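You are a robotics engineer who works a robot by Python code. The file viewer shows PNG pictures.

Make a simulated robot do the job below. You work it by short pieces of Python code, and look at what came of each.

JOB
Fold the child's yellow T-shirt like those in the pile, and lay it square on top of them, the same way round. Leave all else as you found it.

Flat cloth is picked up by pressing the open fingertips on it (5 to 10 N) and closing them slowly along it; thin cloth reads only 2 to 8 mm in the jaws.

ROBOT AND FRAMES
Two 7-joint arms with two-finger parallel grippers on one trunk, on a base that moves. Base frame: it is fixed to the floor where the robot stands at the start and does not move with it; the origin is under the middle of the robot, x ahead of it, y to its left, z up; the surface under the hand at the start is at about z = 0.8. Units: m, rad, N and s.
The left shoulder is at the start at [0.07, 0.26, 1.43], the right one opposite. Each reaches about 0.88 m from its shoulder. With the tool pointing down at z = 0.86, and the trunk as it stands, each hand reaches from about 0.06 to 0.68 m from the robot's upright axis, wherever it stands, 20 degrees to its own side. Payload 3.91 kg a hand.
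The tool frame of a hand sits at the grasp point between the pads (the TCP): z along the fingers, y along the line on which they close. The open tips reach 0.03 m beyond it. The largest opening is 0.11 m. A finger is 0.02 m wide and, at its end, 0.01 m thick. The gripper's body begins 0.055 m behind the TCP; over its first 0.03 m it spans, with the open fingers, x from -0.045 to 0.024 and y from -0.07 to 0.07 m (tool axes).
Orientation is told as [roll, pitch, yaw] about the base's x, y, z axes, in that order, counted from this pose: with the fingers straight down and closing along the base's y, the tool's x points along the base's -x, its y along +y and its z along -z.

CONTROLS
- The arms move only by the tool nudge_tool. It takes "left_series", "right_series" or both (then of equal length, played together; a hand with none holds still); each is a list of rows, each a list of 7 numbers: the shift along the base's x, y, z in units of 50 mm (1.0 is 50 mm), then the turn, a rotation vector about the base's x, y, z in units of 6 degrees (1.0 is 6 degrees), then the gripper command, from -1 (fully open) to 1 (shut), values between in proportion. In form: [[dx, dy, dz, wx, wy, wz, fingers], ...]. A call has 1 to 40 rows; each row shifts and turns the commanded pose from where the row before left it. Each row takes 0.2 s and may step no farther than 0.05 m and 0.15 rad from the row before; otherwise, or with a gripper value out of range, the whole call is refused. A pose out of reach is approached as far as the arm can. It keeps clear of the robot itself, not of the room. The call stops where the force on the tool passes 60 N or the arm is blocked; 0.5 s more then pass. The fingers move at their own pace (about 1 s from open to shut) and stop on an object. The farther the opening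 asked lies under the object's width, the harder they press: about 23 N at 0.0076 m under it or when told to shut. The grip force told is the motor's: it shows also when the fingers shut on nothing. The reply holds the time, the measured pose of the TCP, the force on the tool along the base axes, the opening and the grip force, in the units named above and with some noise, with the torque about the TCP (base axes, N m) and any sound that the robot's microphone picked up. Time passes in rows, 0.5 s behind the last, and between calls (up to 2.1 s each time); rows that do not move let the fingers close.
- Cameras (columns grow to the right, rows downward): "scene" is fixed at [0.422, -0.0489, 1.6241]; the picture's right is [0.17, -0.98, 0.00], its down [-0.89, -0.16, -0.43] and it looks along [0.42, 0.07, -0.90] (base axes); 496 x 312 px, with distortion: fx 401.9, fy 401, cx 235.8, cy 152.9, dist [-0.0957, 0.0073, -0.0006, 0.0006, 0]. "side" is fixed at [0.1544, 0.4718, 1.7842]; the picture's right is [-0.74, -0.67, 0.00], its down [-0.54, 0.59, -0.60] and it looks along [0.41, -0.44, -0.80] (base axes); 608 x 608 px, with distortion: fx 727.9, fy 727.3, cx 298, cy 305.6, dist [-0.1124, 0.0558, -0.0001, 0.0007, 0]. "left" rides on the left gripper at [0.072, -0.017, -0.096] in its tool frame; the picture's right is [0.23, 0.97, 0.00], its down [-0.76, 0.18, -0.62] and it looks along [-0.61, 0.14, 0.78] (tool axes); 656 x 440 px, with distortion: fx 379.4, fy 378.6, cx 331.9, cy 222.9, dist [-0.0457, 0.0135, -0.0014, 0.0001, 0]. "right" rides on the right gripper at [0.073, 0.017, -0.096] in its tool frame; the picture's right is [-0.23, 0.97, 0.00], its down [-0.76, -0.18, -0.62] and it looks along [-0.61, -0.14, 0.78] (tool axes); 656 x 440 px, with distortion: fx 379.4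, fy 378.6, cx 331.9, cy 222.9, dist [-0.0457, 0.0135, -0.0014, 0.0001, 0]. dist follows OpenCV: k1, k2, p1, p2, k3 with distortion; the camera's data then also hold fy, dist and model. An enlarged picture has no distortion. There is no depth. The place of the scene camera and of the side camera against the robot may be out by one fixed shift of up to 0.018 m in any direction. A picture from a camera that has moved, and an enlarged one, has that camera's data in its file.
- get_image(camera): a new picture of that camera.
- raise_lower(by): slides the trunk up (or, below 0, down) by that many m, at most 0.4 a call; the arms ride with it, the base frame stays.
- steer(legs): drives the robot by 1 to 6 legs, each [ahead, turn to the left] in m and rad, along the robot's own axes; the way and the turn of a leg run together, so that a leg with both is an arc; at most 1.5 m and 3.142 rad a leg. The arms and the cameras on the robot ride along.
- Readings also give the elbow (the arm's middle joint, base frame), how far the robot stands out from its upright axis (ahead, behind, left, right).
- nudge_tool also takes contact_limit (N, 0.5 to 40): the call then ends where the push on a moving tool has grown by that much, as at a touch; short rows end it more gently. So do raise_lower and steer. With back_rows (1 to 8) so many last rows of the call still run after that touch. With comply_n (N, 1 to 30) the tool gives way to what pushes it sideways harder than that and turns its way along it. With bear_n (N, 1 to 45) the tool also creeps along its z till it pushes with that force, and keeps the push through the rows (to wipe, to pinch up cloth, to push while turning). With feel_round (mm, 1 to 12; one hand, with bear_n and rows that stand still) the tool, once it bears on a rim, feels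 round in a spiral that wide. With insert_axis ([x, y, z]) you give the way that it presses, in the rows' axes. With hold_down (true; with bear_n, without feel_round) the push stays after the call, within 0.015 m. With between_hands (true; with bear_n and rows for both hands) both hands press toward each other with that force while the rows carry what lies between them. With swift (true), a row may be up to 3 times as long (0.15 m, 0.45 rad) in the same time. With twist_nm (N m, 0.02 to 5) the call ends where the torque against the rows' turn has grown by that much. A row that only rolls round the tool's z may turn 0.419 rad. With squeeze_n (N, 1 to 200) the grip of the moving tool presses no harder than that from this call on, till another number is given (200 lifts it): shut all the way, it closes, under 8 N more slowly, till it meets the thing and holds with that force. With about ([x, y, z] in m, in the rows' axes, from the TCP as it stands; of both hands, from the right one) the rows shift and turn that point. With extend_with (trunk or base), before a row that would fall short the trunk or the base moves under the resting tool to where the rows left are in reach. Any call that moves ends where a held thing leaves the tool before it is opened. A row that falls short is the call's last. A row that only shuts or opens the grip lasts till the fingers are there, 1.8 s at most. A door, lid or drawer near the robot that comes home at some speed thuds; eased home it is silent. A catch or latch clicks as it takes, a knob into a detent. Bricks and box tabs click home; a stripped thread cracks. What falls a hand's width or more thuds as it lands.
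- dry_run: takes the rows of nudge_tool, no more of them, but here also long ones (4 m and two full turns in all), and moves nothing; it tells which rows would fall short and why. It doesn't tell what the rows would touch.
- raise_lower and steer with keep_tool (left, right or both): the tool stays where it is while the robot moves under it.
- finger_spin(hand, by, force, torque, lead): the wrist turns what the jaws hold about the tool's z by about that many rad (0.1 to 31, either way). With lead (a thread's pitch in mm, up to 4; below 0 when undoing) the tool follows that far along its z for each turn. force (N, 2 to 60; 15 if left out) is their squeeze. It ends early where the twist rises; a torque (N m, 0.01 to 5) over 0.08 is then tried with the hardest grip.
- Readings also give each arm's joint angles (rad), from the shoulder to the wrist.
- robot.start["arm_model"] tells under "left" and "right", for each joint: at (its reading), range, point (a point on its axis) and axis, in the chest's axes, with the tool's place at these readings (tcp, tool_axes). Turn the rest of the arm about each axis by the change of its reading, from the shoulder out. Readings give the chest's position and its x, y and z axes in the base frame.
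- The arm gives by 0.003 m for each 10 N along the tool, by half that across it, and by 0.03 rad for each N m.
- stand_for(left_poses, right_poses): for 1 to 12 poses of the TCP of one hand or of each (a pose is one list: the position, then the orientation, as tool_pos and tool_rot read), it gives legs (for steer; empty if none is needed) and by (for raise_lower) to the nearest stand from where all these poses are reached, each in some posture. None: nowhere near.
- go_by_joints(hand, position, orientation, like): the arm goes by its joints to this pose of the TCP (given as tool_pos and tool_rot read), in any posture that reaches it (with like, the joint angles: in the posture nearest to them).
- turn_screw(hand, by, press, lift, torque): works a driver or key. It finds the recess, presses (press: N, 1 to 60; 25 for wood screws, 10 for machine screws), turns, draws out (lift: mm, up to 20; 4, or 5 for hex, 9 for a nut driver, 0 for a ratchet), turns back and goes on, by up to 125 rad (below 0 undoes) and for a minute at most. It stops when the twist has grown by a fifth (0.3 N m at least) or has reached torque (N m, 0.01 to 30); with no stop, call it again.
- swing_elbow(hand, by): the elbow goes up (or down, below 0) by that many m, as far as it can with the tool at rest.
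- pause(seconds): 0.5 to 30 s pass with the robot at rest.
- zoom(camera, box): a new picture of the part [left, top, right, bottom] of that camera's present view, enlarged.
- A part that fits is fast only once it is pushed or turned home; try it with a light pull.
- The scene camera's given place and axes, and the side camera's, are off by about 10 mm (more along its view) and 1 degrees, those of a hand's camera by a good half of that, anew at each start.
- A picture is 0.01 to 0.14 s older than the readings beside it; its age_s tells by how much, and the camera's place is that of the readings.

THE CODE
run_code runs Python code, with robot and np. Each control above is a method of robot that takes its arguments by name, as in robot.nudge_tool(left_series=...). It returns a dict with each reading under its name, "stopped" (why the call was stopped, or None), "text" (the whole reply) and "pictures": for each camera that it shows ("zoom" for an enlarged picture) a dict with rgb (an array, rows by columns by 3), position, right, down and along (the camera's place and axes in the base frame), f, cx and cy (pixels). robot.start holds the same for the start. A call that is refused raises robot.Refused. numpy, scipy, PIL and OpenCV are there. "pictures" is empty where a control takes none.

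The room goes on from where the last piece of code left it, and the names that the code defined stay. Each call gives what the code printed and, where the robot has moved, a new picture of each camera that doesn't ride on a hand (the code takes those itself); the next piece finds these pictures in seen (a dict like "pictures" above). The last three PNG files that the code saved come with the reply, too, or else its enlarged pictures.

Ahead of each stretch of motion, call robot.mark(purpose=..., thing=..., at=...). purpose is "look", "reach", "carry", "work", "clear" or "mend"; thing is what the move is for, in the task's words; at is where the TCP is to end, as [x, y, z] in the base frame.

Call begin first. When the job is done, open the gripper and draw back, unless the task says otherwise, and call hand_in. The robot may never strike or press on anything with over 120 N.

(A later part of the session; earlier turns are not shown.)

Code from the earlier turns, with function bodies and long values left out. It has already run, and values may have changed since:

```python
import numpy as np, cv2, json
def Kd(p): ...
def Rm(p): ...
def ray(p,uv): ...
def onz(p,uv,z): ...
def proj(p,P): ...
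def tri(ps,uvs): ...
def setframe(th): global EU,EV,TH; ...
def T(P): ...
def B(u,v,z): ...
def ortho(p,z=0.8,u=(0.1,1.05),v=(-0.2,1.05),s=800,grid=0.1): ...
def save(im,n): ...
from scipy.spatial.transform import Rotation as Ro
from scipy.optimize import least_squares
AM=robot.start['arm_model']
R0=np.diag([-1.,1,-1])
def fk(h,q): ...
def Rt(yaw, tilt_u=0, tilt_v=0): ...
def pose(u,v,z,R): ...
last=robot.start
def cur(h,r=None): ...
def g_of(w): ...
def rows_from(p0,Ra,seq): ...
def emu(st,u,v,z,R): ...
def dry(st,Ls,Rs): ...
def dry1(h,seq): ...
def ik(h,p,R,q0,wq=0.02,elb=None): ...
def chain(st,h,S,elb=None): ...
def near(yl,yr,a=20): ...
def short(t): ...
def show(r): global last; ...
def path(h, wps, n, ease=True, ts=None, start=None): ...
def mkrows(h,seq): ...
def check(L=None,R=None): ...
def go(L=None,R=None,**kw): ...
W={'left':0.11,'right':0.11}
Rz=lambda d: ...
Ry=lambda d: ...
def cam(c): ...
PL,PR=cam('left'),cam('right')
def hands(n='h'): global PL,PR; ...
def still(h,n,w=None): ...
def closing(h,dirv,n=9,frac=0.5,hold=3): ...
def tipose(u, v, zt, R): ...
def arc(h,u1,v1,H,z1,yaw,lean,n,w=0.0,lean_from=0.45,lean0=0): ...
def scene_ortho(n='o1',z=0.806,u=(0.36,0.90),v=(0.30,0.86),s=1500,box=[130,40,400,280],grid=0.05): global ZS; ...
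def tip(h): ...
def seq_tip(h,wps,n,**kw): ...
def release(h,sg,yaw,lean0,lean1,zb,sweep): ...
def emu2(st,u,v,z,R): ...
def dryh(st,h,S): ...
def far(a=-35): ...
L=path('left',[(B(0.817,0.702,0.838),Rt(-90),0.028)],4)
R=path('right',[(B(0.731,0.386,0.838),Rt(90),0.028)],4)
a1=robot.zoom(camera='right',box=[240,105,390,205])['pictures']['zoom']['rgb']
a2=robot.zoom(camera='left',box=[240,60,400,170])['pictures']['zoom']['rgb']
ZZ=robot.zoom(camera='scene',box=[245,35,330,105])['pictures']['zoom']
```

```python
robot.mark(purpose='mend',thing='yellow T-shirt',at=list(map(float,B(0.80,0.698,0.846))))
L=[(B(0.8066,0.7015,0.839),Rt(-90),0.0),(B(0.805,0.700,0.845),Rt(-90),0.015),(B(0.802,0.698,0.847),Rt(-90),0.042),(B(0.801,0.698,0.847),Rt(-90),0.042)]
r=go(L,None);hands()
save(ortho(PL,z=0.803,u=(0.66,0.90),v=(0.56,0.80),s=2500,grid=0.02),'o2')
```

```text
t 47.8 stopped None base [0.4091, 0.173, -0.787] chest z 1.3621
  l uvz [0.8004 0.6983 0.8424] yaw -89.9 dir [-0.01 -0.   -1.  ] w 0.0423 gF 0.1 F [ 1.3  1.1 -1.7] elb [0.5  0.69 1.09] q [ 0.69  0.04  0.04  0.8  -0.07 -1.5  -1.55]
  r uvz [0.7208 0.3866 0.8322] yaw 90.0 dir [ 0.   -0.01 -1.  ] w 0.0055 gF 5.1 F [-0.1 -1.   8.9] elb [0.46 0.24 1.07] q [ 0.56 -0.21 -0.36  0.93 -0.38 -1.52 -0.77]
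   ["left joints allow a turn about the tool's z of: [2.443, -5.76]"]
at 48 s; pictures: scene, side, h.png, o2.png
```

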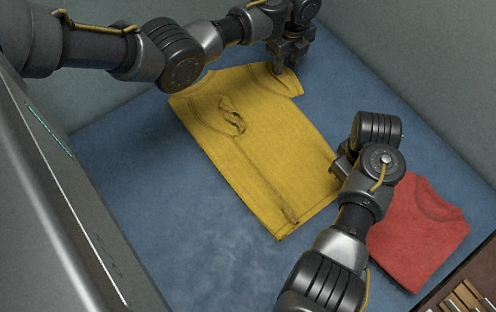

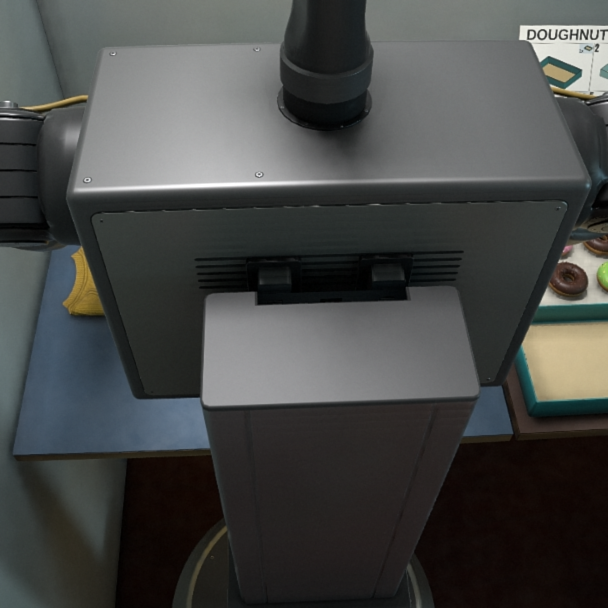

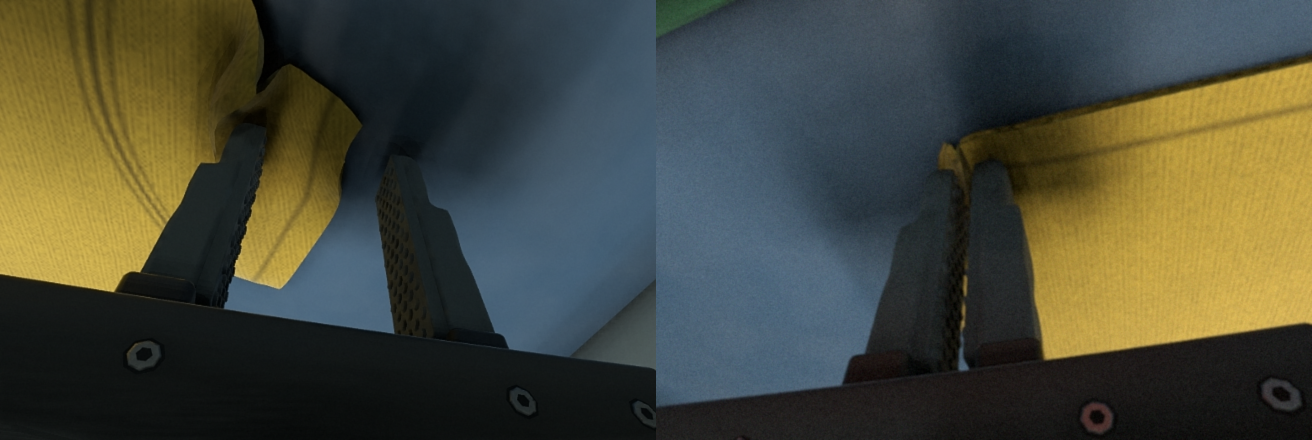

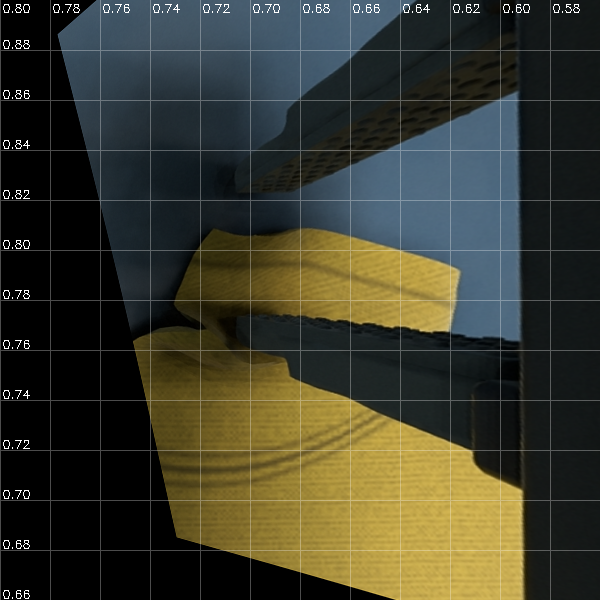

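```python
a2=robot.zoom(camera='left',box=[170,20,430,200])['pictures']['zoom']['rgb']
save((255*(a2/255.)**0.55).astype(np.uint8),'z0')
ZZ=robot.zoom(camera='scene',box=[245,40,325,105])['pictures']['zoom'];save((255*(cv2.resize(ZZ['rgb'],None,fx=2,fy=2,interpolation=cv2.INTER_CUBIC)/255.)**0.7).astype(np.uint8),'z1')
save(ortho(ZZ,z=0.803,u=(0.68,0.86),v=(0.59,0.79),s=3500,grid=0.02),'o1')
```

```text
at 48 s; pictures: z0.png, z1.png, o1.png
```

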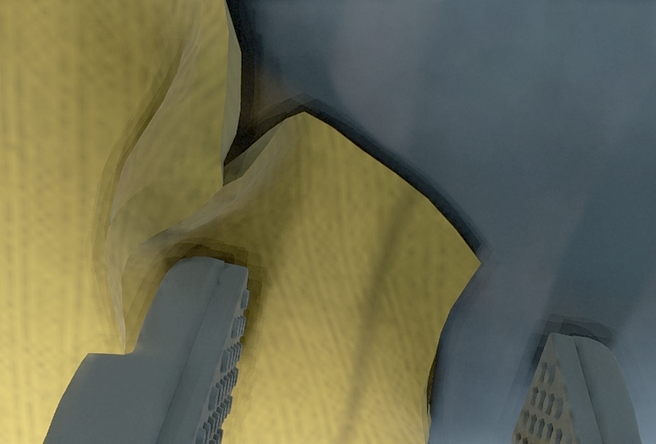

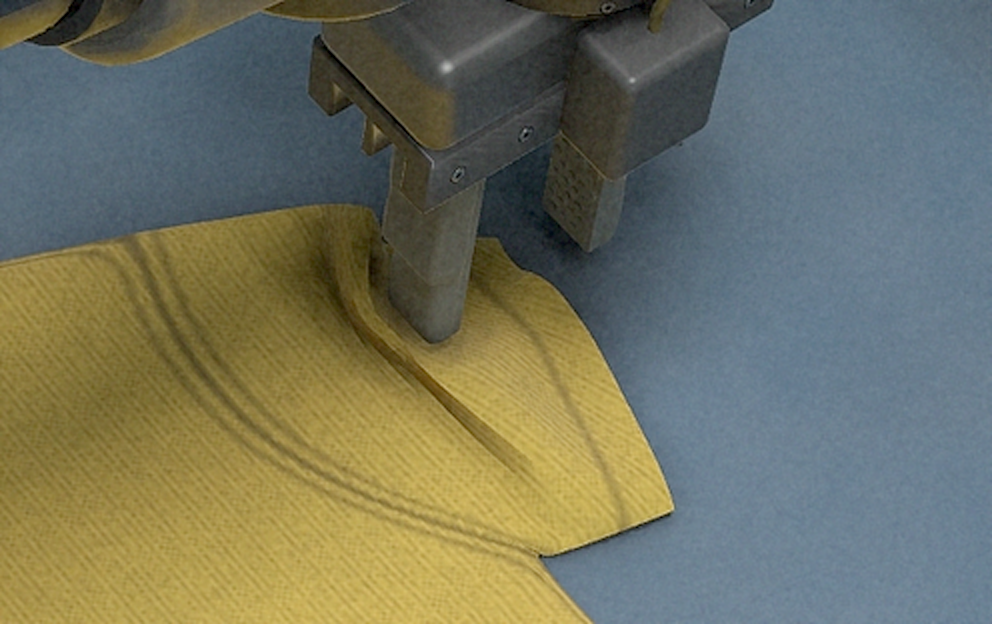

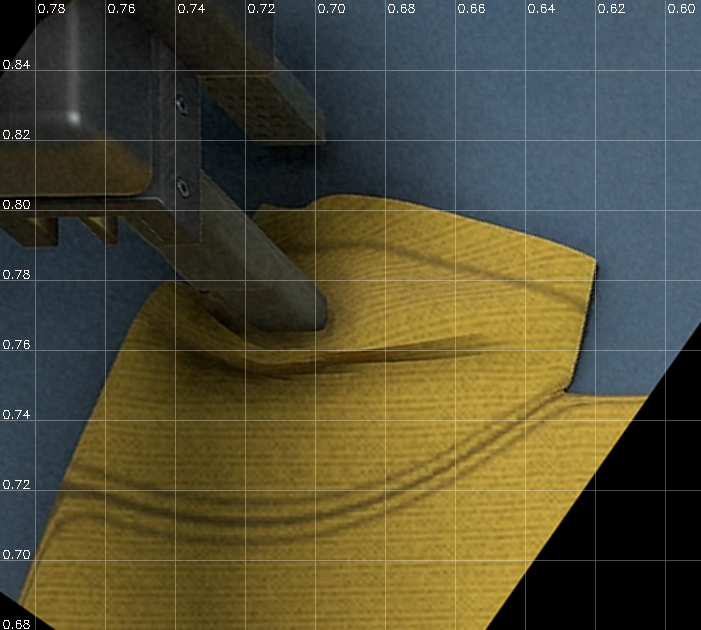

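```python
L=path('left',[(B(0.8005,0.698,0.838),Rt(-90),0.042)],2,ease=False)
L+=[L[-1]]
L+=path('left',[(B(0.834,0.698,0.836),Rt(-90),0.042)],6,start=L[-1])
if check(L):
    robot.mark(purpose='mend',thing='yellow T-shirt',at=list(map(float,L[-1][0])))
    r=go(L,None,bear_n=3);hands()
    ZZ=robot.zoom(camera='scene',box=[245,40,325,105])['pictures']['zoom'];save((255*(cv2.resize(ZZ['rgb'],None,fx=2,fy=2,interpolation=cv2.INTER_CUBIC)/255.)**0.7).astype(np.uint8),'z1')
    save(ortho(PL,z=0.803,u=(0.66,0.90),v=(0.56,0.80),s=2500,grid=0.02),'o2')
```

```text
left_series 9 max step 0.007 m 0.004 rad
every row is in reach
t 50.0 stopped None base [0.4091, 0.173, -0.787] chest z 1.362
  l uvz [0.8324 0.6976 0.8322] yaw -90.4 dir [-0.  0. -1.] w 0.0426 gF 0.3 F [-0.1  0.8  2.7] elb [0.56 0.69 1.17] q [ 0.96  0.04  0.01  0.22 -0.04 -1.18 -1.58]
  r uvz [0.7207 0.3866 0.8322] yaw 90.0 dir [ 0.   -0.01 -1.  ] w 0.0055 gF 4.9 F [ 0.4 -0.2  7.8] elb [0.46 0.24 1.07] q [ 0.56 -0.21 -0.36  0.93 -0.38 -1.52 -0.77]
   ["left joints allow a turn about the tool's z of: [1.396, -4.712]"]
at 50 s; pictures: scene, side, h.png, z1.png, o2.png
```

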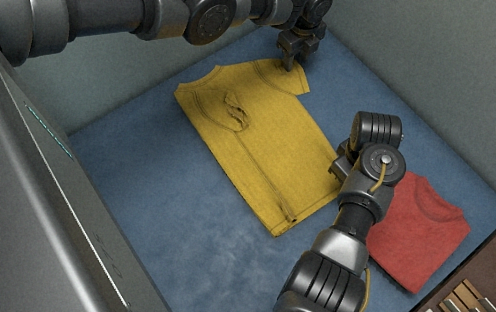

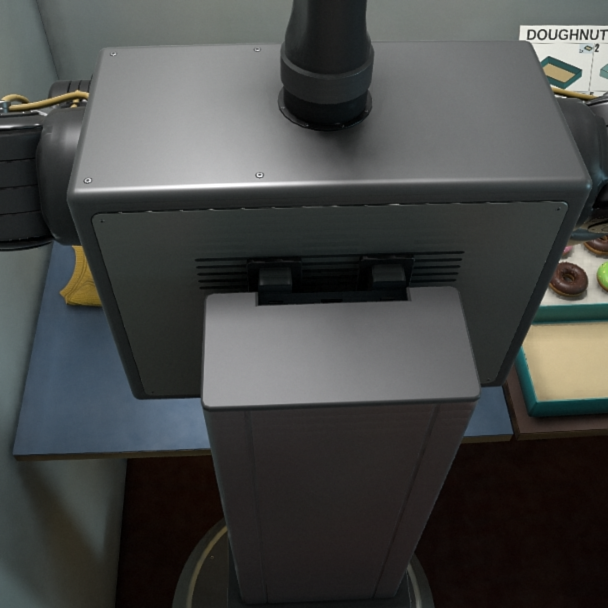

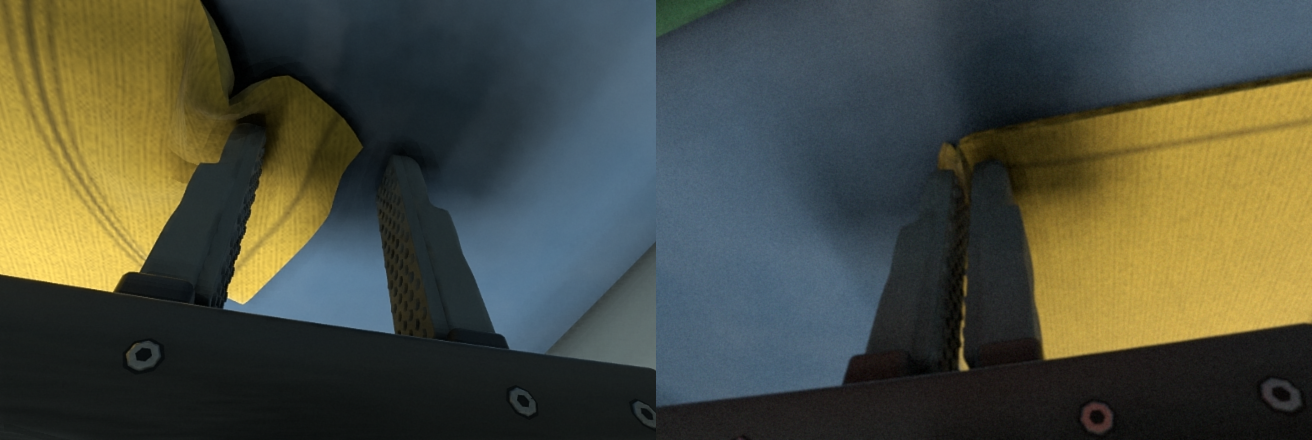

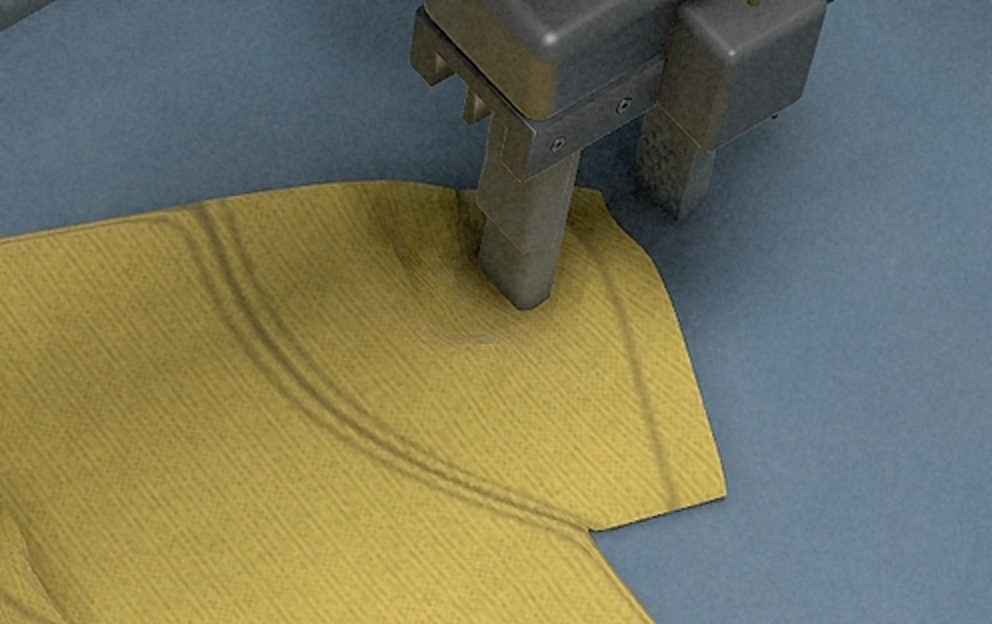

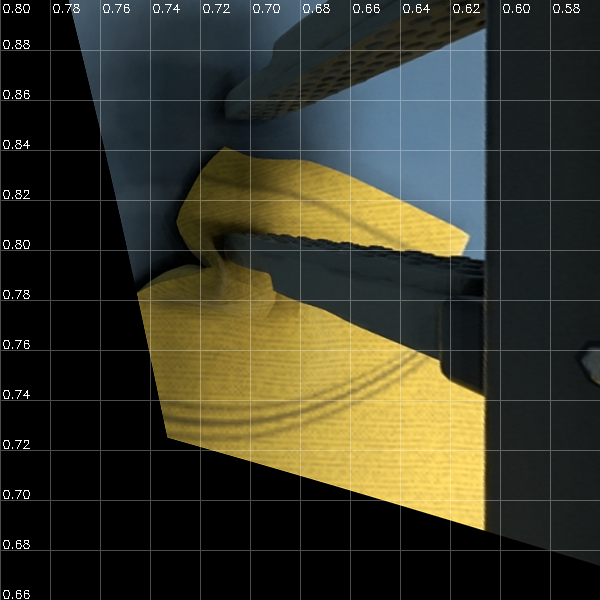

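```python
robot.mark(purpose='mend',thing='yellow T-shirt',at=list(map(float,B(0.814,0.698,0.832))))
L=still('left',3)+closing('left',-EU,n=8,hold=2)
r=go(L,None,bear_n=8);hands()
a2=robot.zoom(camera='left',box=[220,50,420,185])['pictures']['zoom']['rgb']
save((255*(a2/255.)**0.55).astype(np.uint8),'z0')
_=scene_ortho()
```

```text
t 50.4 stopped None base [0.4091, 0.173, -0.787] chest z 1.3621
  l uvz [0.8323 0.6975 0.8321] yaw -90.4 dir [-0.  0. -1.] w 0.0426 gF 0.2 F [0.3 0.8 3.7] elb [0.56 0.69 1.17] q [ 0.96  0.04  0.01  0.22 -0.04 -1.18 -1.58]
  r uvz [0.7206 0.3867 0.8322] yaw 90.0 dir [ 0.   -0.01 -1.  ] w 0.0055 gF 4.8 F [ 0.8 -0.6  7.6] elb [0.46 0.24 1.07] q [ 0.56 -0.21 -0.36  0.93 -0.38 -1.52 -0.77]
   ['left hand out of reach, approached as far as the arm can: row 1 (row 1: the arm is stretched; short by 0.0 m and 0.0 rad)', "left joints allow a turn about the tool's z of: [0.349, -1.92]"]
at 50 s; pictures: scene, side, h.png, z0.png, o1.png
```

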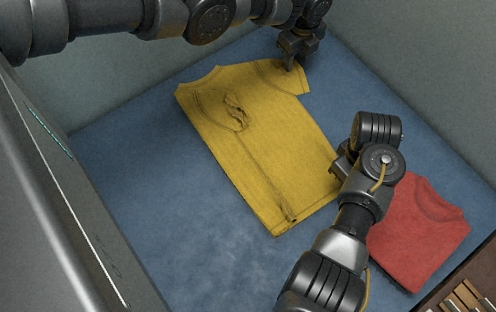

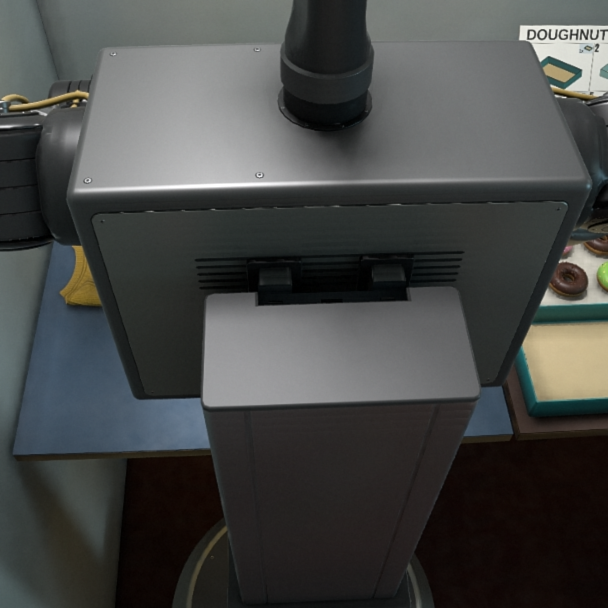

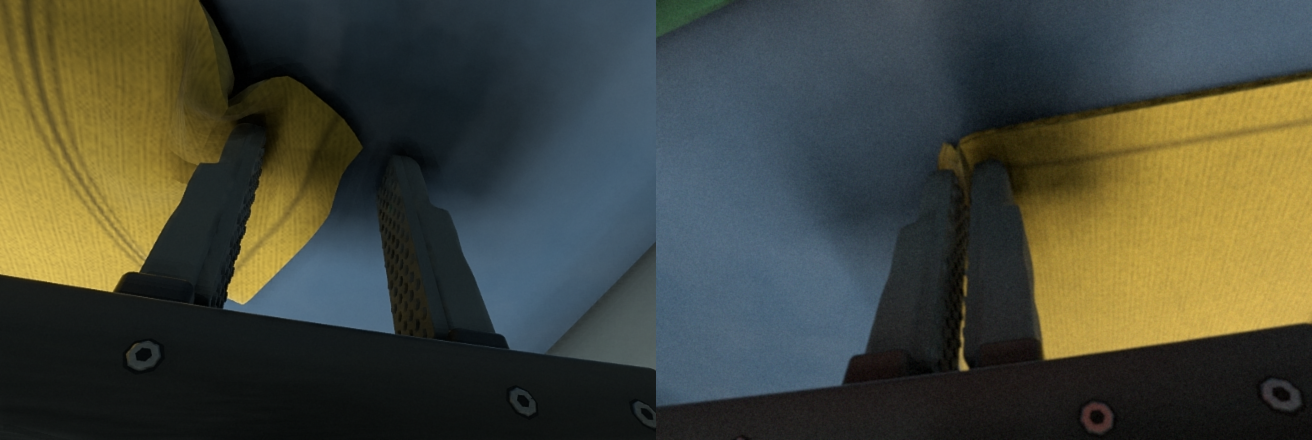

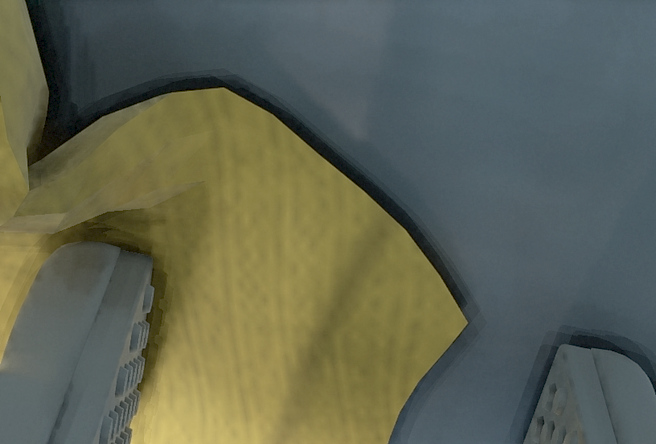

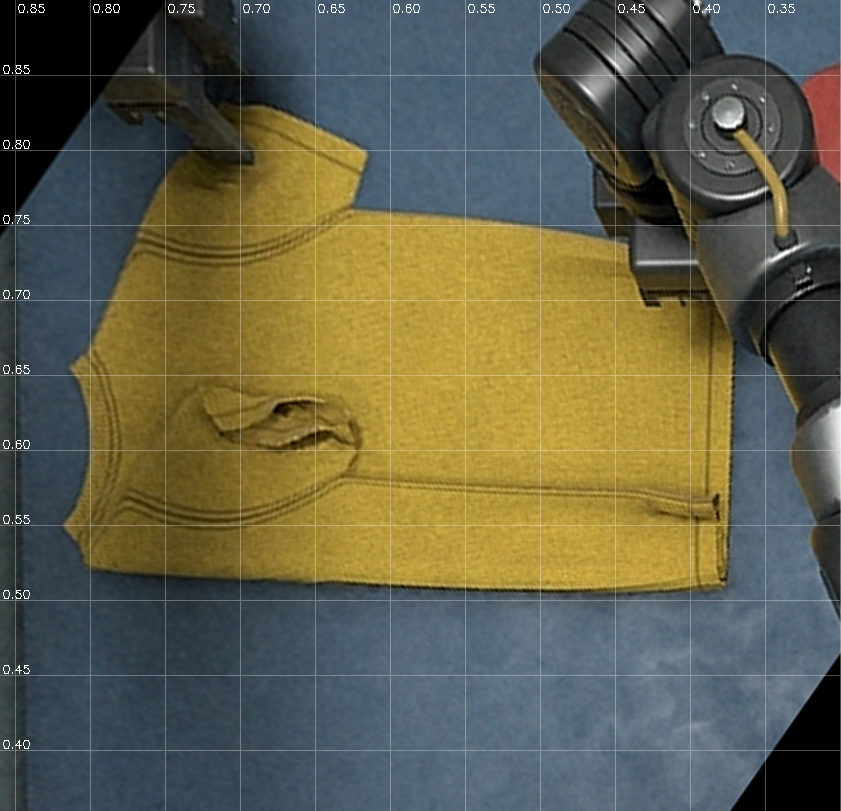

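```python
W['left']=0.042
r=show(robot.raise_lower(by=-0.03,keep_tool='both'))
hands('h0')
```

```text
t 52.4 stopped None base [0.4091, 0.173, -0.787] chest z 1.3318
  l uvz [0.8328 0.6978 0.832 ] yaw -90.4 dir [-0.01  0.   -1.  ] w 0.0425 gF 0.6 F [0.3 0.3 5.7] elb [0.54 0.69 1.1 ] q [ 0.84  0.03  0.02  0.57  0.   -1.42 -1.62]
  r uvz [0.7204 0.3864 0.8322] yaw 90.0 dir [ 0. -0. -1.] w 0.0055 gF 5.6 F [0.4 1.1 7.2] elb [0.45 0.24 1.03] q [ 0.55 -0.22 -0.32  1.04 -0.39 -1.63 -0.79]
at 52 s; pictures: scene, side, h0.png
```

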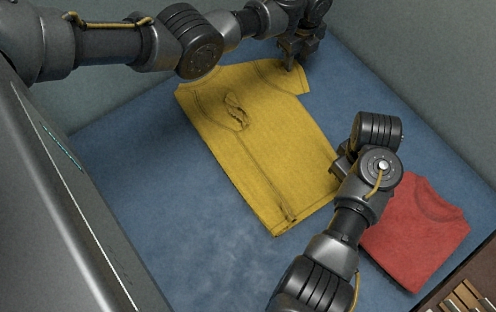

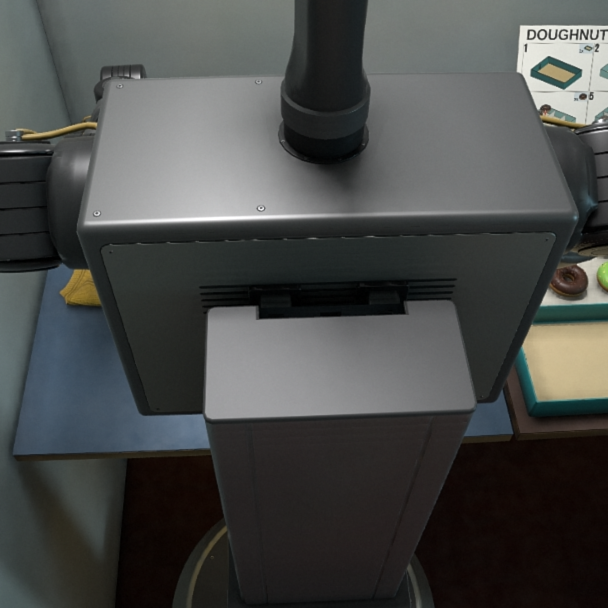

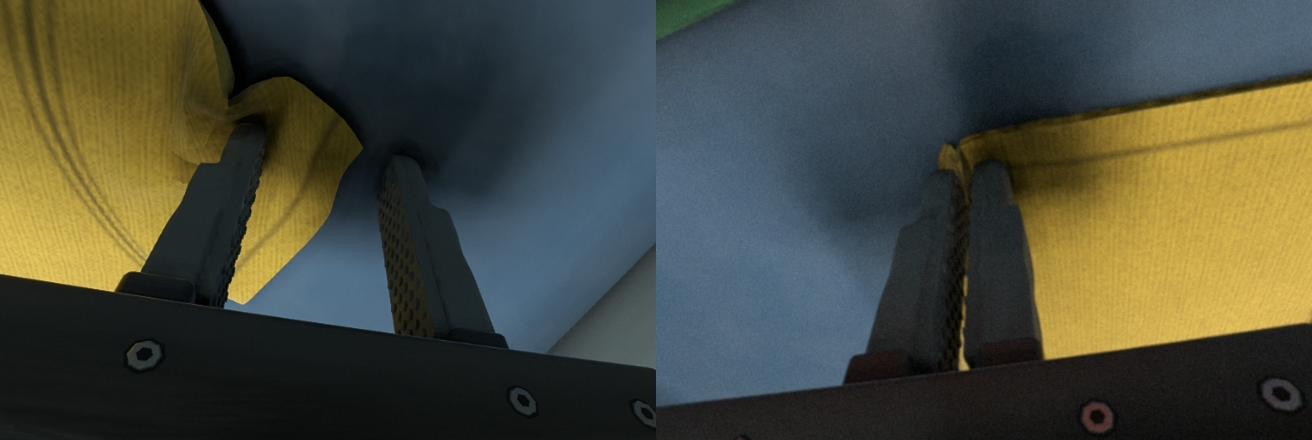

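```python
L=still('left',1)+closing('left',-EU,n=8,hold=2)
r=go(L,None,bear_n=8);hands()
a2=robot.zoom(camera='left',box=[220,50,420,185])['pictures']['zoom']['rgb']
save((255*(a2/255.)**0.55).astype(np.uint8),'z0')
_=scene_ortho()
```

```text
t 59.5 stopped None base [0.4091, 0.173, -0.787] chest z 1.332
  l uvz [0.8165 0.6978 0.8321] yaw -90.4 dir [ 0.01 -0.   -1.  ] w 0.0043 gF 5.1 F [4.  1.1 7.6] elb [0.51 0.68 1.07] q [ 0.73  0.03  0.04  0.78 -0.01 -1.5  -1.62]
  r uvz [0.7204 0.3862 0.8322] yaw 90.0 dir [ 0. -0. -1.] w 0.0055 gF 4.9 F [0.1 1.4 7.8] elb [0.45 0.24 1.03] q [ 0.55 -0.22 -0.32  1.04 -0.39 -1.63 -0.79]
   ["left joints allow a turn about the tool's z of: [2.269, -5.585]"]
at 60 s; pictures: scene, side, h.png, z0.png, o1.png
```

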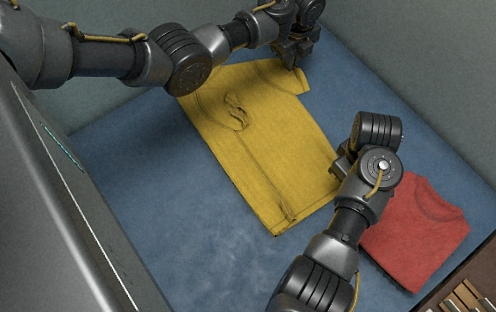

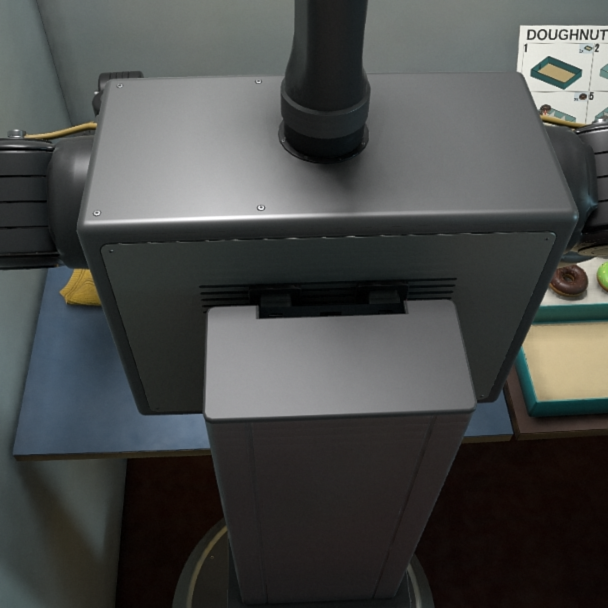

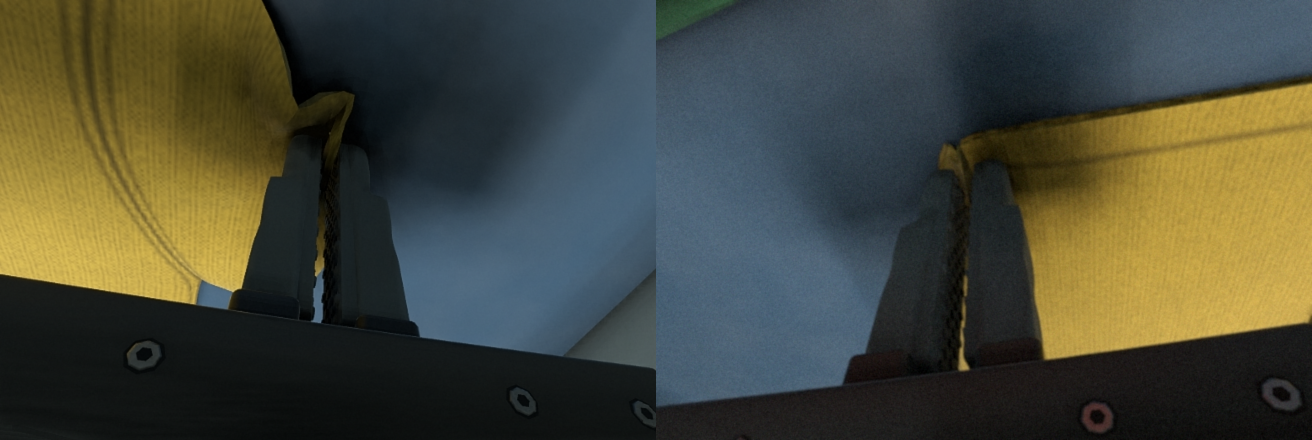

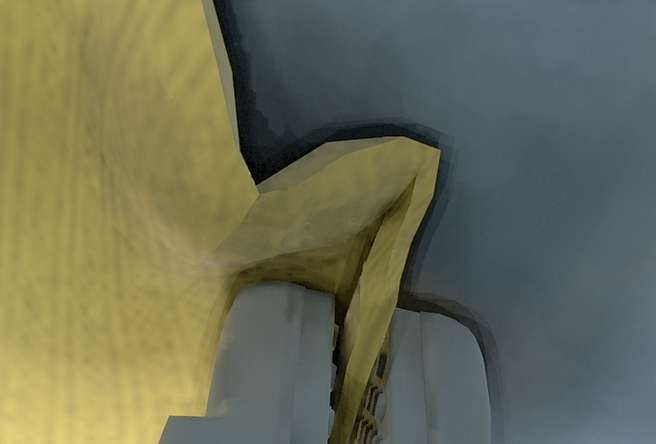

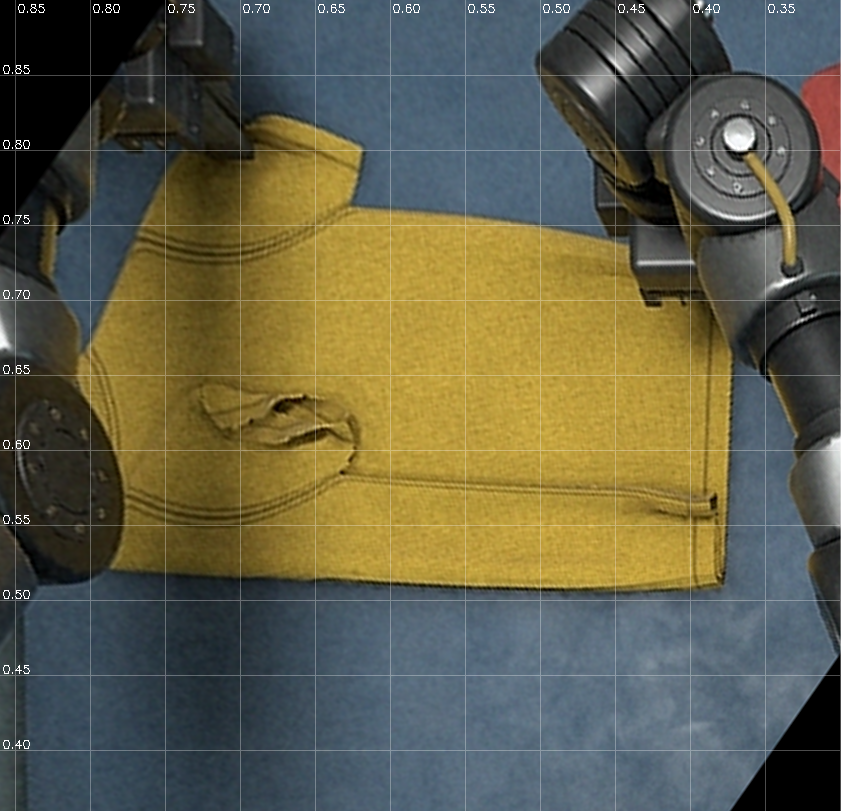

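```python
ok=False
for ln in (-42,-35,-28,-20):
    L=arc('left',0.556,0.713,0.080,0.827,-90,ln,22,lean_from=0.1);R=arc('right',0.638,0.391,0.024,0.820,90,-42,22,lean_from=0.1)
    print(ln)
    if check(L,R): ok=True;break
if ok:
    robot.mark(purpose='work',thing='yellow T-shirt',at=list(map(float,L[-1][0])))
    r=go(L,R);hands();_=scene_ortho();print(tip('left'),tip('right'))
```

```text
-42
left_series 22 max step 0.022 m 0.071 rad
right_series 22 max step 0.008 m 0.071 rad
every row is in reach
t 63.9 stopped stopped in row 7 (left hand): the arm was blocked (forearm on something outside); the commanded pose is now the measured one base [0.409, 0.173, -0.787] chest z 1.3319
  l uvz [0.7756 0.6964 0.8783] yaw -89.9 dir [ 0.02  0.01 -1.  ] w 0.0043 gF 4.8 F [ 1.3  1.1 -2.1] elb [0.56 0.79 1.17] q [ 1.07  0.39 -1.06  0.85 -1.44 -0.55  0.3 ]
  r uvz [0.707  0.384  0.8444] yaw 89.9 dir [ 0.02  0.01 -1.  ] w 0.0055 gF 5.1 F [-0.2  0.9 -1.8] elb [0.47 0.24 1.05] q [ 0.61 -0.22 -0.2   0.98 -1.15 -1.64 -0.13]
   ["left joints allow a turn about the tool's z of: [4.014, -2.618]", "right joints allow a turn about the tool's z of: [0.349, -4.538]", 'the left forearm leant on something, up to 20 N', 'stops so far: 1', 'stopped in row 7 (left hand): the arm was blocked (forearm on something outside); the commanded pose is now the measured one']
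[0.7763449  0.69664099 0.84830937] [0.70766632 0.38423876 0.81440735]
at 64 s; pictures: scene, side, h.png, o1.png
```

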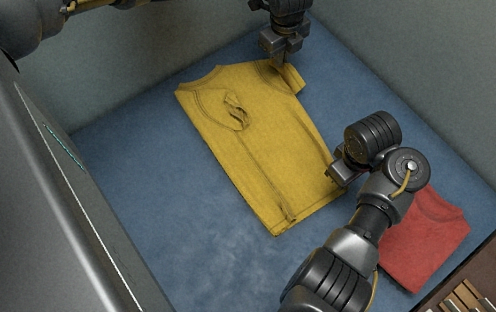

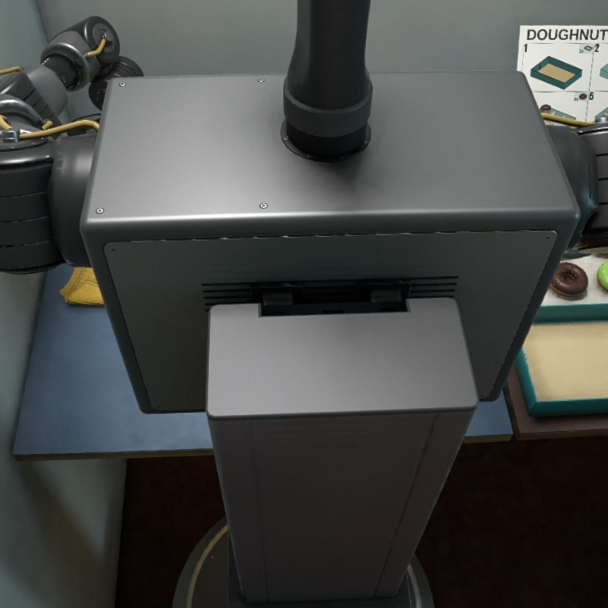

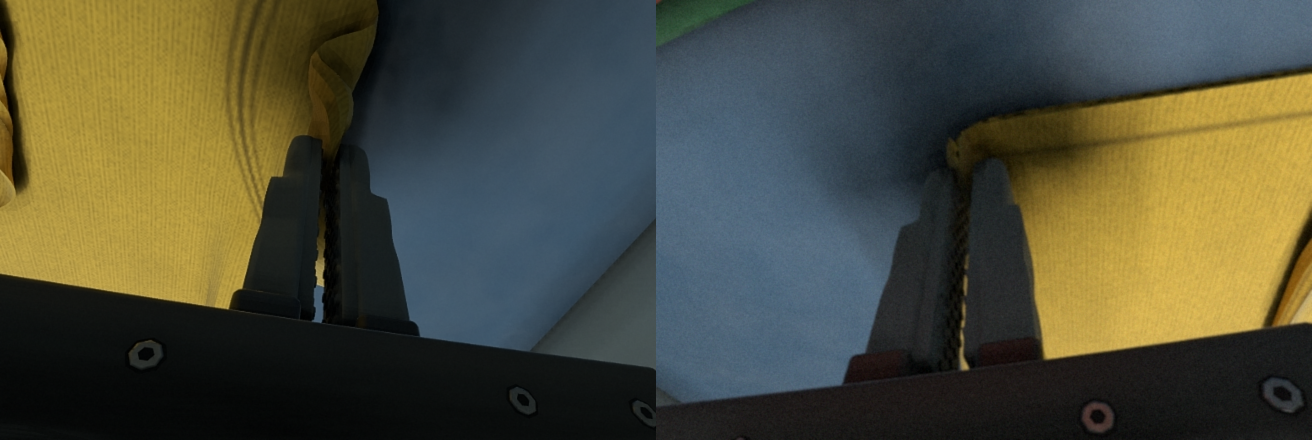

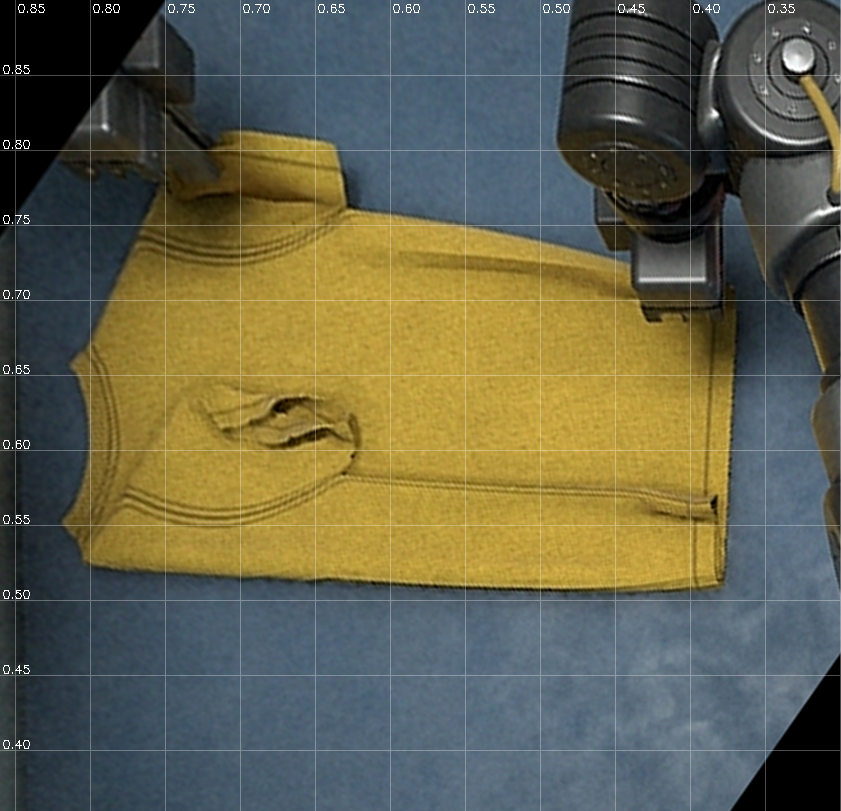

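```python
robot.mark(purpose='mend',thing='yellow T-shirt',at=list(map(float,cur('left')[0])))
r=show(robot.swing_elbow(hand='left',by=-0.14))
```

```text
t 65.1 stopped None base [0.4091, 0.173, -0.787] chest z 1.3319
  l uvz [0.7765 0.6987 0.8774] yaw -89.8 dir [ 0.03  0.01 -1.  ] w 0.0043 gF 4.9 F [ 1.1  0.4 -1.7] elb [0.55 0.79 1.16] q [ 1.04  0.38 -0.96  0.82 -1.46 -0.62  0.25]
  r uvz [0.7072 0.3855 0.8445] yaw 90.0 dir [ 0.02  0.   -1.  ] w 0.0055 gF 4.8 F [-0.4  0.4 -1.5] elb [0.47 0.24 1.05] q [ 0.61 -0.22 -0.2   0.98 -1.15 -1.64 -0.13]
   ['left hand out of reach, approached as far as the arm can: row 1', 'the left forearm leant on something, up to 13 N', 'stops so far: 1']
at 65 s; pictures: scene, side
```

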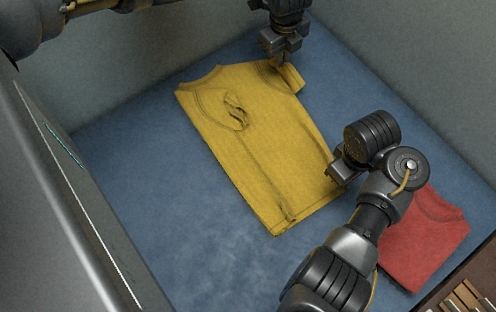

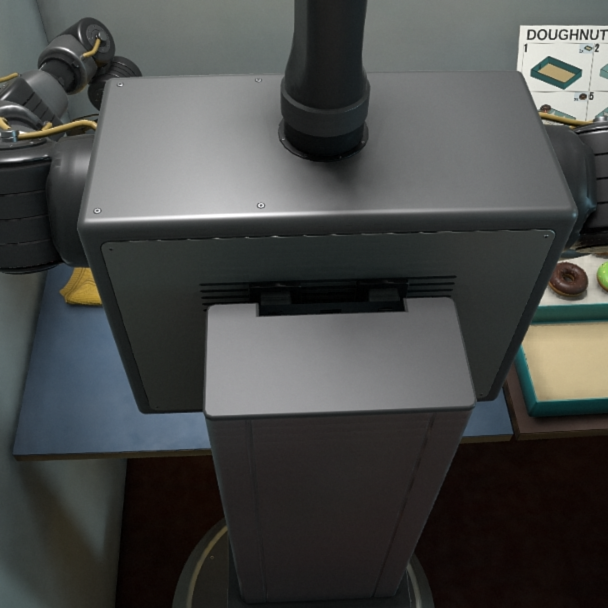

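```python
def chestRT(r=None):
    r=r or last
    return np.array(r['chest axes']).T,np.array(r['chest position'])
def links(h,q=None,C=None):
    Rc,pc=C or chestRT()
    q=np.array(last[h+'_joint angles']) if q is None else q
    t,Rr,pts=fk(h,q)
    return T(t@Rc.T+pc),T(pts@Rc.T+pc)
t,pts=links('left');print(np.round(t,3));print(np.round(pts,3))
def ik2(h,p,R,q0,fix=None,C=None,wq=0.002):
    Rc,pc=C or chestRT();m=AM[h];lo,hi=np.array(m['range']).T
    pl=Rc.T@(p-pc);Rd=Rc.T@R.as_matrix()@R0
    def f(q):
        t,Rr,pts=fk(h,q)
        r=[(t-pl)*10,Ro.from_matrix(Rr@Rd.T).as_rotvec()*2,wq*(q-q0)]
        if fix: r.append([2*(q[fix[0]]-fix[1])])
        return np.concatenate(r)
    s=least_squares(f,np.clip(q0,lo+1e-3,hi-1e-3),bounds=(lo,hi))
    return s.x,np.linalg.norm(s.fun[:6])
q=np.array(last['left_joint angles']);p,R=cur('left')
for q3 in np.arange(-1.4,0.6,0.15):
    qq,e=ik2('left',p,R,q,fix=(2,q3));t,pts=links('left',qq);print('q3',np.round(qq,2),round(e,3),'elb',np.round(pts[3],3),'j5',np.round(pts[4],3))
qq=q.copy()
for q5 in np.arange(-1.4,0.6,0.15):
    qq,e=ik2('left',p,R,qq,fix=(4,q5));t,pts=links('left',qq);print('q5',np.round(qq,2),round(e,3),'elb',np.round(pts[3],3),'j5',np.round(pts[4],3))
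```

```text
[0.776 0.699 0.877]
[[0.234 0.599 1.332]
 [0.234 0.671 1.332]
 [0.325 0.713 1.279]
 [0.554 0.788 1.165]
 [0.781 0.741 1.13 ]
 [0.771 0.698 1.067]
 [0.773 0.698 1.012]]
q3 [ 1.18  0.42 -1.4   0.91 -1.33 -0.3   0.42] 0.0 elb [0.566 0.798 1.2  ] j5 [0.779 0.718 1.142]
q3 [ 1.13  0.41 -1.25  0.88 -1.38 -0.4   0.36] 0.0 elb [0.562 0.795 1.187] j5 [0.78  0.726 1.139]
q3 [ 1.08  0.4  -1.1   0.85 -1.42 -0.52  0.3 ] 0.0 elb [0.558 0.792 1.175] j5 [0.781 0.734 1.135]
q3 [ 1.04  0.38 -0.95  0.82 -1.46 -0.63  0.24] 0.0 elb [0.554 0.788 1.164] j5 [0.781 0.742 1.13 ]
q3 [ 1.    0.35 -0.8   0.78 -1.47 -0.75  0.16] 0.042 elb [0.55  0.782 1.153] j5 [0.78  0.751 1.122]
q3 [ 0.97  0.32 -0.65  0.73 -1.47 -0.88  0.07] 0.077 elb [0.548 0.773 1.145] j5 [0.779 0.758 1.112]
q3 [ 0.94  0.29 -0.5   0.7  -1.47 -1.01 -0.01] 0.091 elb [0.546 0.765 1.137] j5 [0.777 0.764 1.103]
q3 [ 0.91  0.26 -0.35  0.69 -1.47 -1.14 -0.08] 0.091 elb [0.542 0.758 1.128] j5 [0.773 0.768 1.094]
q3 [ 0.87  0.23 -0.2   0.7  -1.47 -1.28 -0.14] 0.08 elb [0.537 0.751 1.117] j5 [0.768 0.771 1.085]
q3 [ 0.84  0.19 -0.05  0.74 -1.47 -1.41 -0.21] 0.059 elb [0.53  0.742 1.105] j5 [0.761 0.772 1.076]
q3 [ 0.8   0.15  0.1   0.78 -1.47 -1.54 -0.28] 0.025 elb [0.523 0.73  1.094] j5 [0.752 0.772 1.068]
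q3 [ 0.76  0.09  0.25  0.86 -1.4  -1.68 -0.41] 0.0 elb [0.514 0.714 1.079] j5 [0.741 0.768 1.059]
q3 [ 0.71  0.02  0.39  0.98 -1.27 -1.79 -0.63] 0.065 elb [0.501 0.692 1.063] j5 [0.724 0.763 1.052]
q3 [ 0.74 -0.01  0.52  0.95 -1.47 -1.89 -0.51] 0.162 elb [0.508 0.684 1.07 ] j5 [0.725 0.769 1.05 ]
q5 [ 1.1   0.4  -1.17  0.86 -1.4  -0.46  0.33] 0.0 elb [0.56  0.794 1.181] j5 [0.781 0.73  1.137]
q5 [ 1.24  0.42 -1.59  0.95 -1.25 -0.17  0.51] 0.0 elb [0.572 0.799 1.216] j5 [0.776 0.709 1.144]
q5 [ 1.35  0.41 -1.89  1.02 -1.1   0.02  0.66] 0.0 elb [0.582 0.795 1.245] j5 [0.769 0.696 1.145]
q5 [ 1.44  0.38 -2.14  1.08 -0.95  0.14  0.79] 0.0 elb [0.59  0.787 1.269] j5 [0.762 0.689 1.144]
q5 [ 1.51  0.34 -2.34  1.12 -0.8   0.24  0.92] 0.0 elb [0.596 0.776 1.289] j5 [0.755 0.686 1.142]
q5 [ 1.56  0.29 -2.52  1.16 -0.65  0.3   1.04] 0.0 elb [0.601 0.762 1.305] j5 [0.75  0.686 1.141]
q5 [ 1.58  0.31 -2.57  1.2  -0.55  0.29  1.07] 0.108 elb [0.599 0.771 1.31 ] j5 [0.742 0.699 1.139]
q5 [ 1.58  0.35 -2.57  1.24 -0.47  0.26  1.07] 0.257 elb [0.595 0.787 1.309] j5 [0.735 0.717 1.135]
q5 [ 1.57  0.39 -2.57  1.26 -0.38  0.24  1.06] 0.407 elb [0.59  0.801 1.306] j5 [0.727 0.734 1.129]
q5 [ 1.56  0.43 -2.57  1.27 -0.3   0.23  1.04] 0.561 elb [0.584 0.815 1.301] j5 [0.72  0.752 1.121]
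q5 [ 1.54  0.47 -2.57  1.27 -0.21  0.23  1.02] 0.717 elb [0.578 0.827 1.294] j5 [0.712 0.769 1.111]
q5 [ 1.51  0.5  -2.57  1.26 -0.11  0.23  1.  ] 0.875 elb [0.572 0.838 1.285] j5 [0.704 0.786 1.099]
q5 [ 1.47  0.53 -2.57  1.24 -0.01  0.25  0.99] 1.038 elb [0.565 0.847 1.274] j5 [0.696 0.802 1.085]
q5 [ 1.43  0.54 -2.57  1.17  0.1   0.31  0.99] 1.207 elb [0.559 0.852 1.259] j5 [0.692 0.82  1.069]
at 65 s; pictures: none, as the robot has not moved
```

```python
Rc,pc=chestRT();qq=np.array(last['left_joint angles']);qr=np.array(last['right_joint angles']);pr,Rr_=cur('right')
for dz in np.arange(0.01,0.121,0.01):
    C=(Rc,pc+[0,0,dz]);qq,e=ik2('left',p,R,qq,C=C,wq=0.01);t,pts=links('left',qq,C)
    qr,er=ik2('right',pr,Rr_,qr,C=C,wq=0.01)
    print(round(dz,2),np.round(qq,2),round(e,3),'elb',np.round(pts[3],3),'| R',np.round(qr,2),round(er,3))
    if abs(dz-0.08)<1e-6: q8=qq.copy();C8=C
qq=q8
for q3 in np.arange(q8[2],0.3,0.15):
    qq,e=ik2('left',p,R,qq,fix=(2,q3),C=C8);t,pts=links('left',qq,C8);print('q3',np.round(qq,2),round(e,3),'elb',np.round(pts[3],3),'j5',np.round(pts[4],3))
```

```text
0.01 [ 1.03  0.37 -0.97  0.8  -1.42 -0.62  0.22] 0.0 elb [0.553 0.785 1.171] | R [ 0.61 -0.2  -0.26  0.96 -1.11 -1.58 -0.14] 0.0
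0.02 [ 1.02  0.36 -0.98  0.77 -1.39 -0.62  0.19] 0.0 elb [0.552 0.782 1.178] | R [ 0.62 -0.18 -0.31  0.93 -1.06 -1.53 -0.15] 0.0
0.03 [ 1.02  0.35 -0.99  0.74 -1.35 -0.61  0.16] 0.0 elb [0.552 0.779 1.185] | R [ 0.63 -0.17 -0.36  0.91 -1.02 -1.48 -0.17] 0.0
0.04 [ 1.01  0.34 -1.    0.71 -1.32 -0.6   0.12] 0.0 elb [0.551 0.775 1.192] | R [ 0.63 -0.15 -0.4   0.88 -0.97 -1.43 -0.18] 0.0
0.05 [ 1.    0.33 -1.01  0.67 -1.28 -0.59  0.09] 0.0 elb [0.551 0.77  1.199] | R [ 0.64 -0.14 -0.44  0.85 -0.93 -1.39 -0.2 ] 0.0
0.06 [ 1.    0.32 -1.02  0.63 -1.25 -0.58  0.06] 0.0 elb [0.551 0.765 1.206] | R [ 0.64 -0.14 -0.48  0.81 -0.89 -1.34 -0.22] 0.0
0.07 [ 0.99  0.3  -1.03  0.58 -1.21 -0.56  0.02] 0.0 elb [0.552 0.759 1.214] | R [ 0.65 -0.14 -0.52  0.78 -0.84 -1.3  -0.25] 0.0
0.08 [ 0.99  0.28 -1.04  0.53 -1.17 -0.54 -0.02] 0.0 elb [0.552 0.752 1.222] | R [ 0.66 -0.14 -0.55  0.73 -0.8  -1.26 -0.27] 0.0
0.09 [ 0.99  0.26 -1.05  0.46 -1.13 -0.53 -0.07] 0.0 elb [0.553 0.743 1.23 ] | R [ 0.67 -0.14 -0.58  0.69 -0.75 -1.21 -0.3 ] 0.0
0.1 [ 0.99  0.23 -1.06  0.38 -1.09 -0.5  -0.13] 0.0 elb [0.555 0.732 1.239] | R [ 0.67 -0.15 -0.61  0.64 -0.71 -1.17 -0.33] 0.0
0.11 [ 0.99  0.19 -1.04  0.27 -1.04 -0.49 -0.22] 0.0 elb [0.558 0.716 1.249] | R [ 0.69 -0.16 -0.63  0.58 -0.66 -1.12 -0.37] 0.0
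0.12 [ 0.98  0.15 -0.89  0.15 -0.95 -0.56 -0.4 ] 0.0 elb [0.559 0.704 1.259] | R [ 0.7  -0.17 -0.64  0.51 -0.61 -1.07 -0.41] 0.0
q3 [ 0.99  0.28 -1.04  0.53 -1.17 -0.54 -0.02] 0.0 elb [0.552 0.752 1.222] j5 [0.769 0.737 1.134]
q3 [ 0.95  0.28 -0.89  0.53 -1.17 -0.66 -0.1 ] 0.0 elb [0.547 0.753 1.213] j5 [0.765 0.745 1.128]
q3 [ 0.91  0.27 -0.74  0.54 -1.16 -0.79 -0.19] 0.0 elb [0.541 0.754 1.204] j5 [0.76  0.751 1.122]
q3 [ 0.87  0.26 -0.59  0.57 -1.14 -0.91 -0.27] 0.0 elb [0.533 0.754 1.194] j5 [0.754 0.756 1.115]
q3 [ 0.82  0.25 -0.44  0.6  -1.1  -1.03 -0.37] 0.0 elb [0.524 0.752 1.181] j5 [0.746 0.759 1.107]
q3 [ 0.77  0.23 -0.29  0.65 -1.05 -1.16 -0.49] 0.0 elb [0.514 0.747 1.167] j5 [0.737 0.76  1.098]
q3 [ 0.71  0.19 -0.14  0.72 -0.95 -1.28 -0.65] 0.0 elb [0.501 0.738 1.151] j5 [0.726 0.757 1.088]
q3 [ 0.63  0.12  0.01  0.85 -0.69 -1.43 -0.96] 0.0 elb [0.481 0.719 1.128] j5 [0.708 0.742 1.077]
q3 [ 0.58  0.06  0.12  0.95 -0.38 -1.5  -1.32] 0.1 elb [0.465 0.697 1.112] j5 [0.694 0.727 1.072]
at 65 s; pictures: none, as the robot has not moved
```

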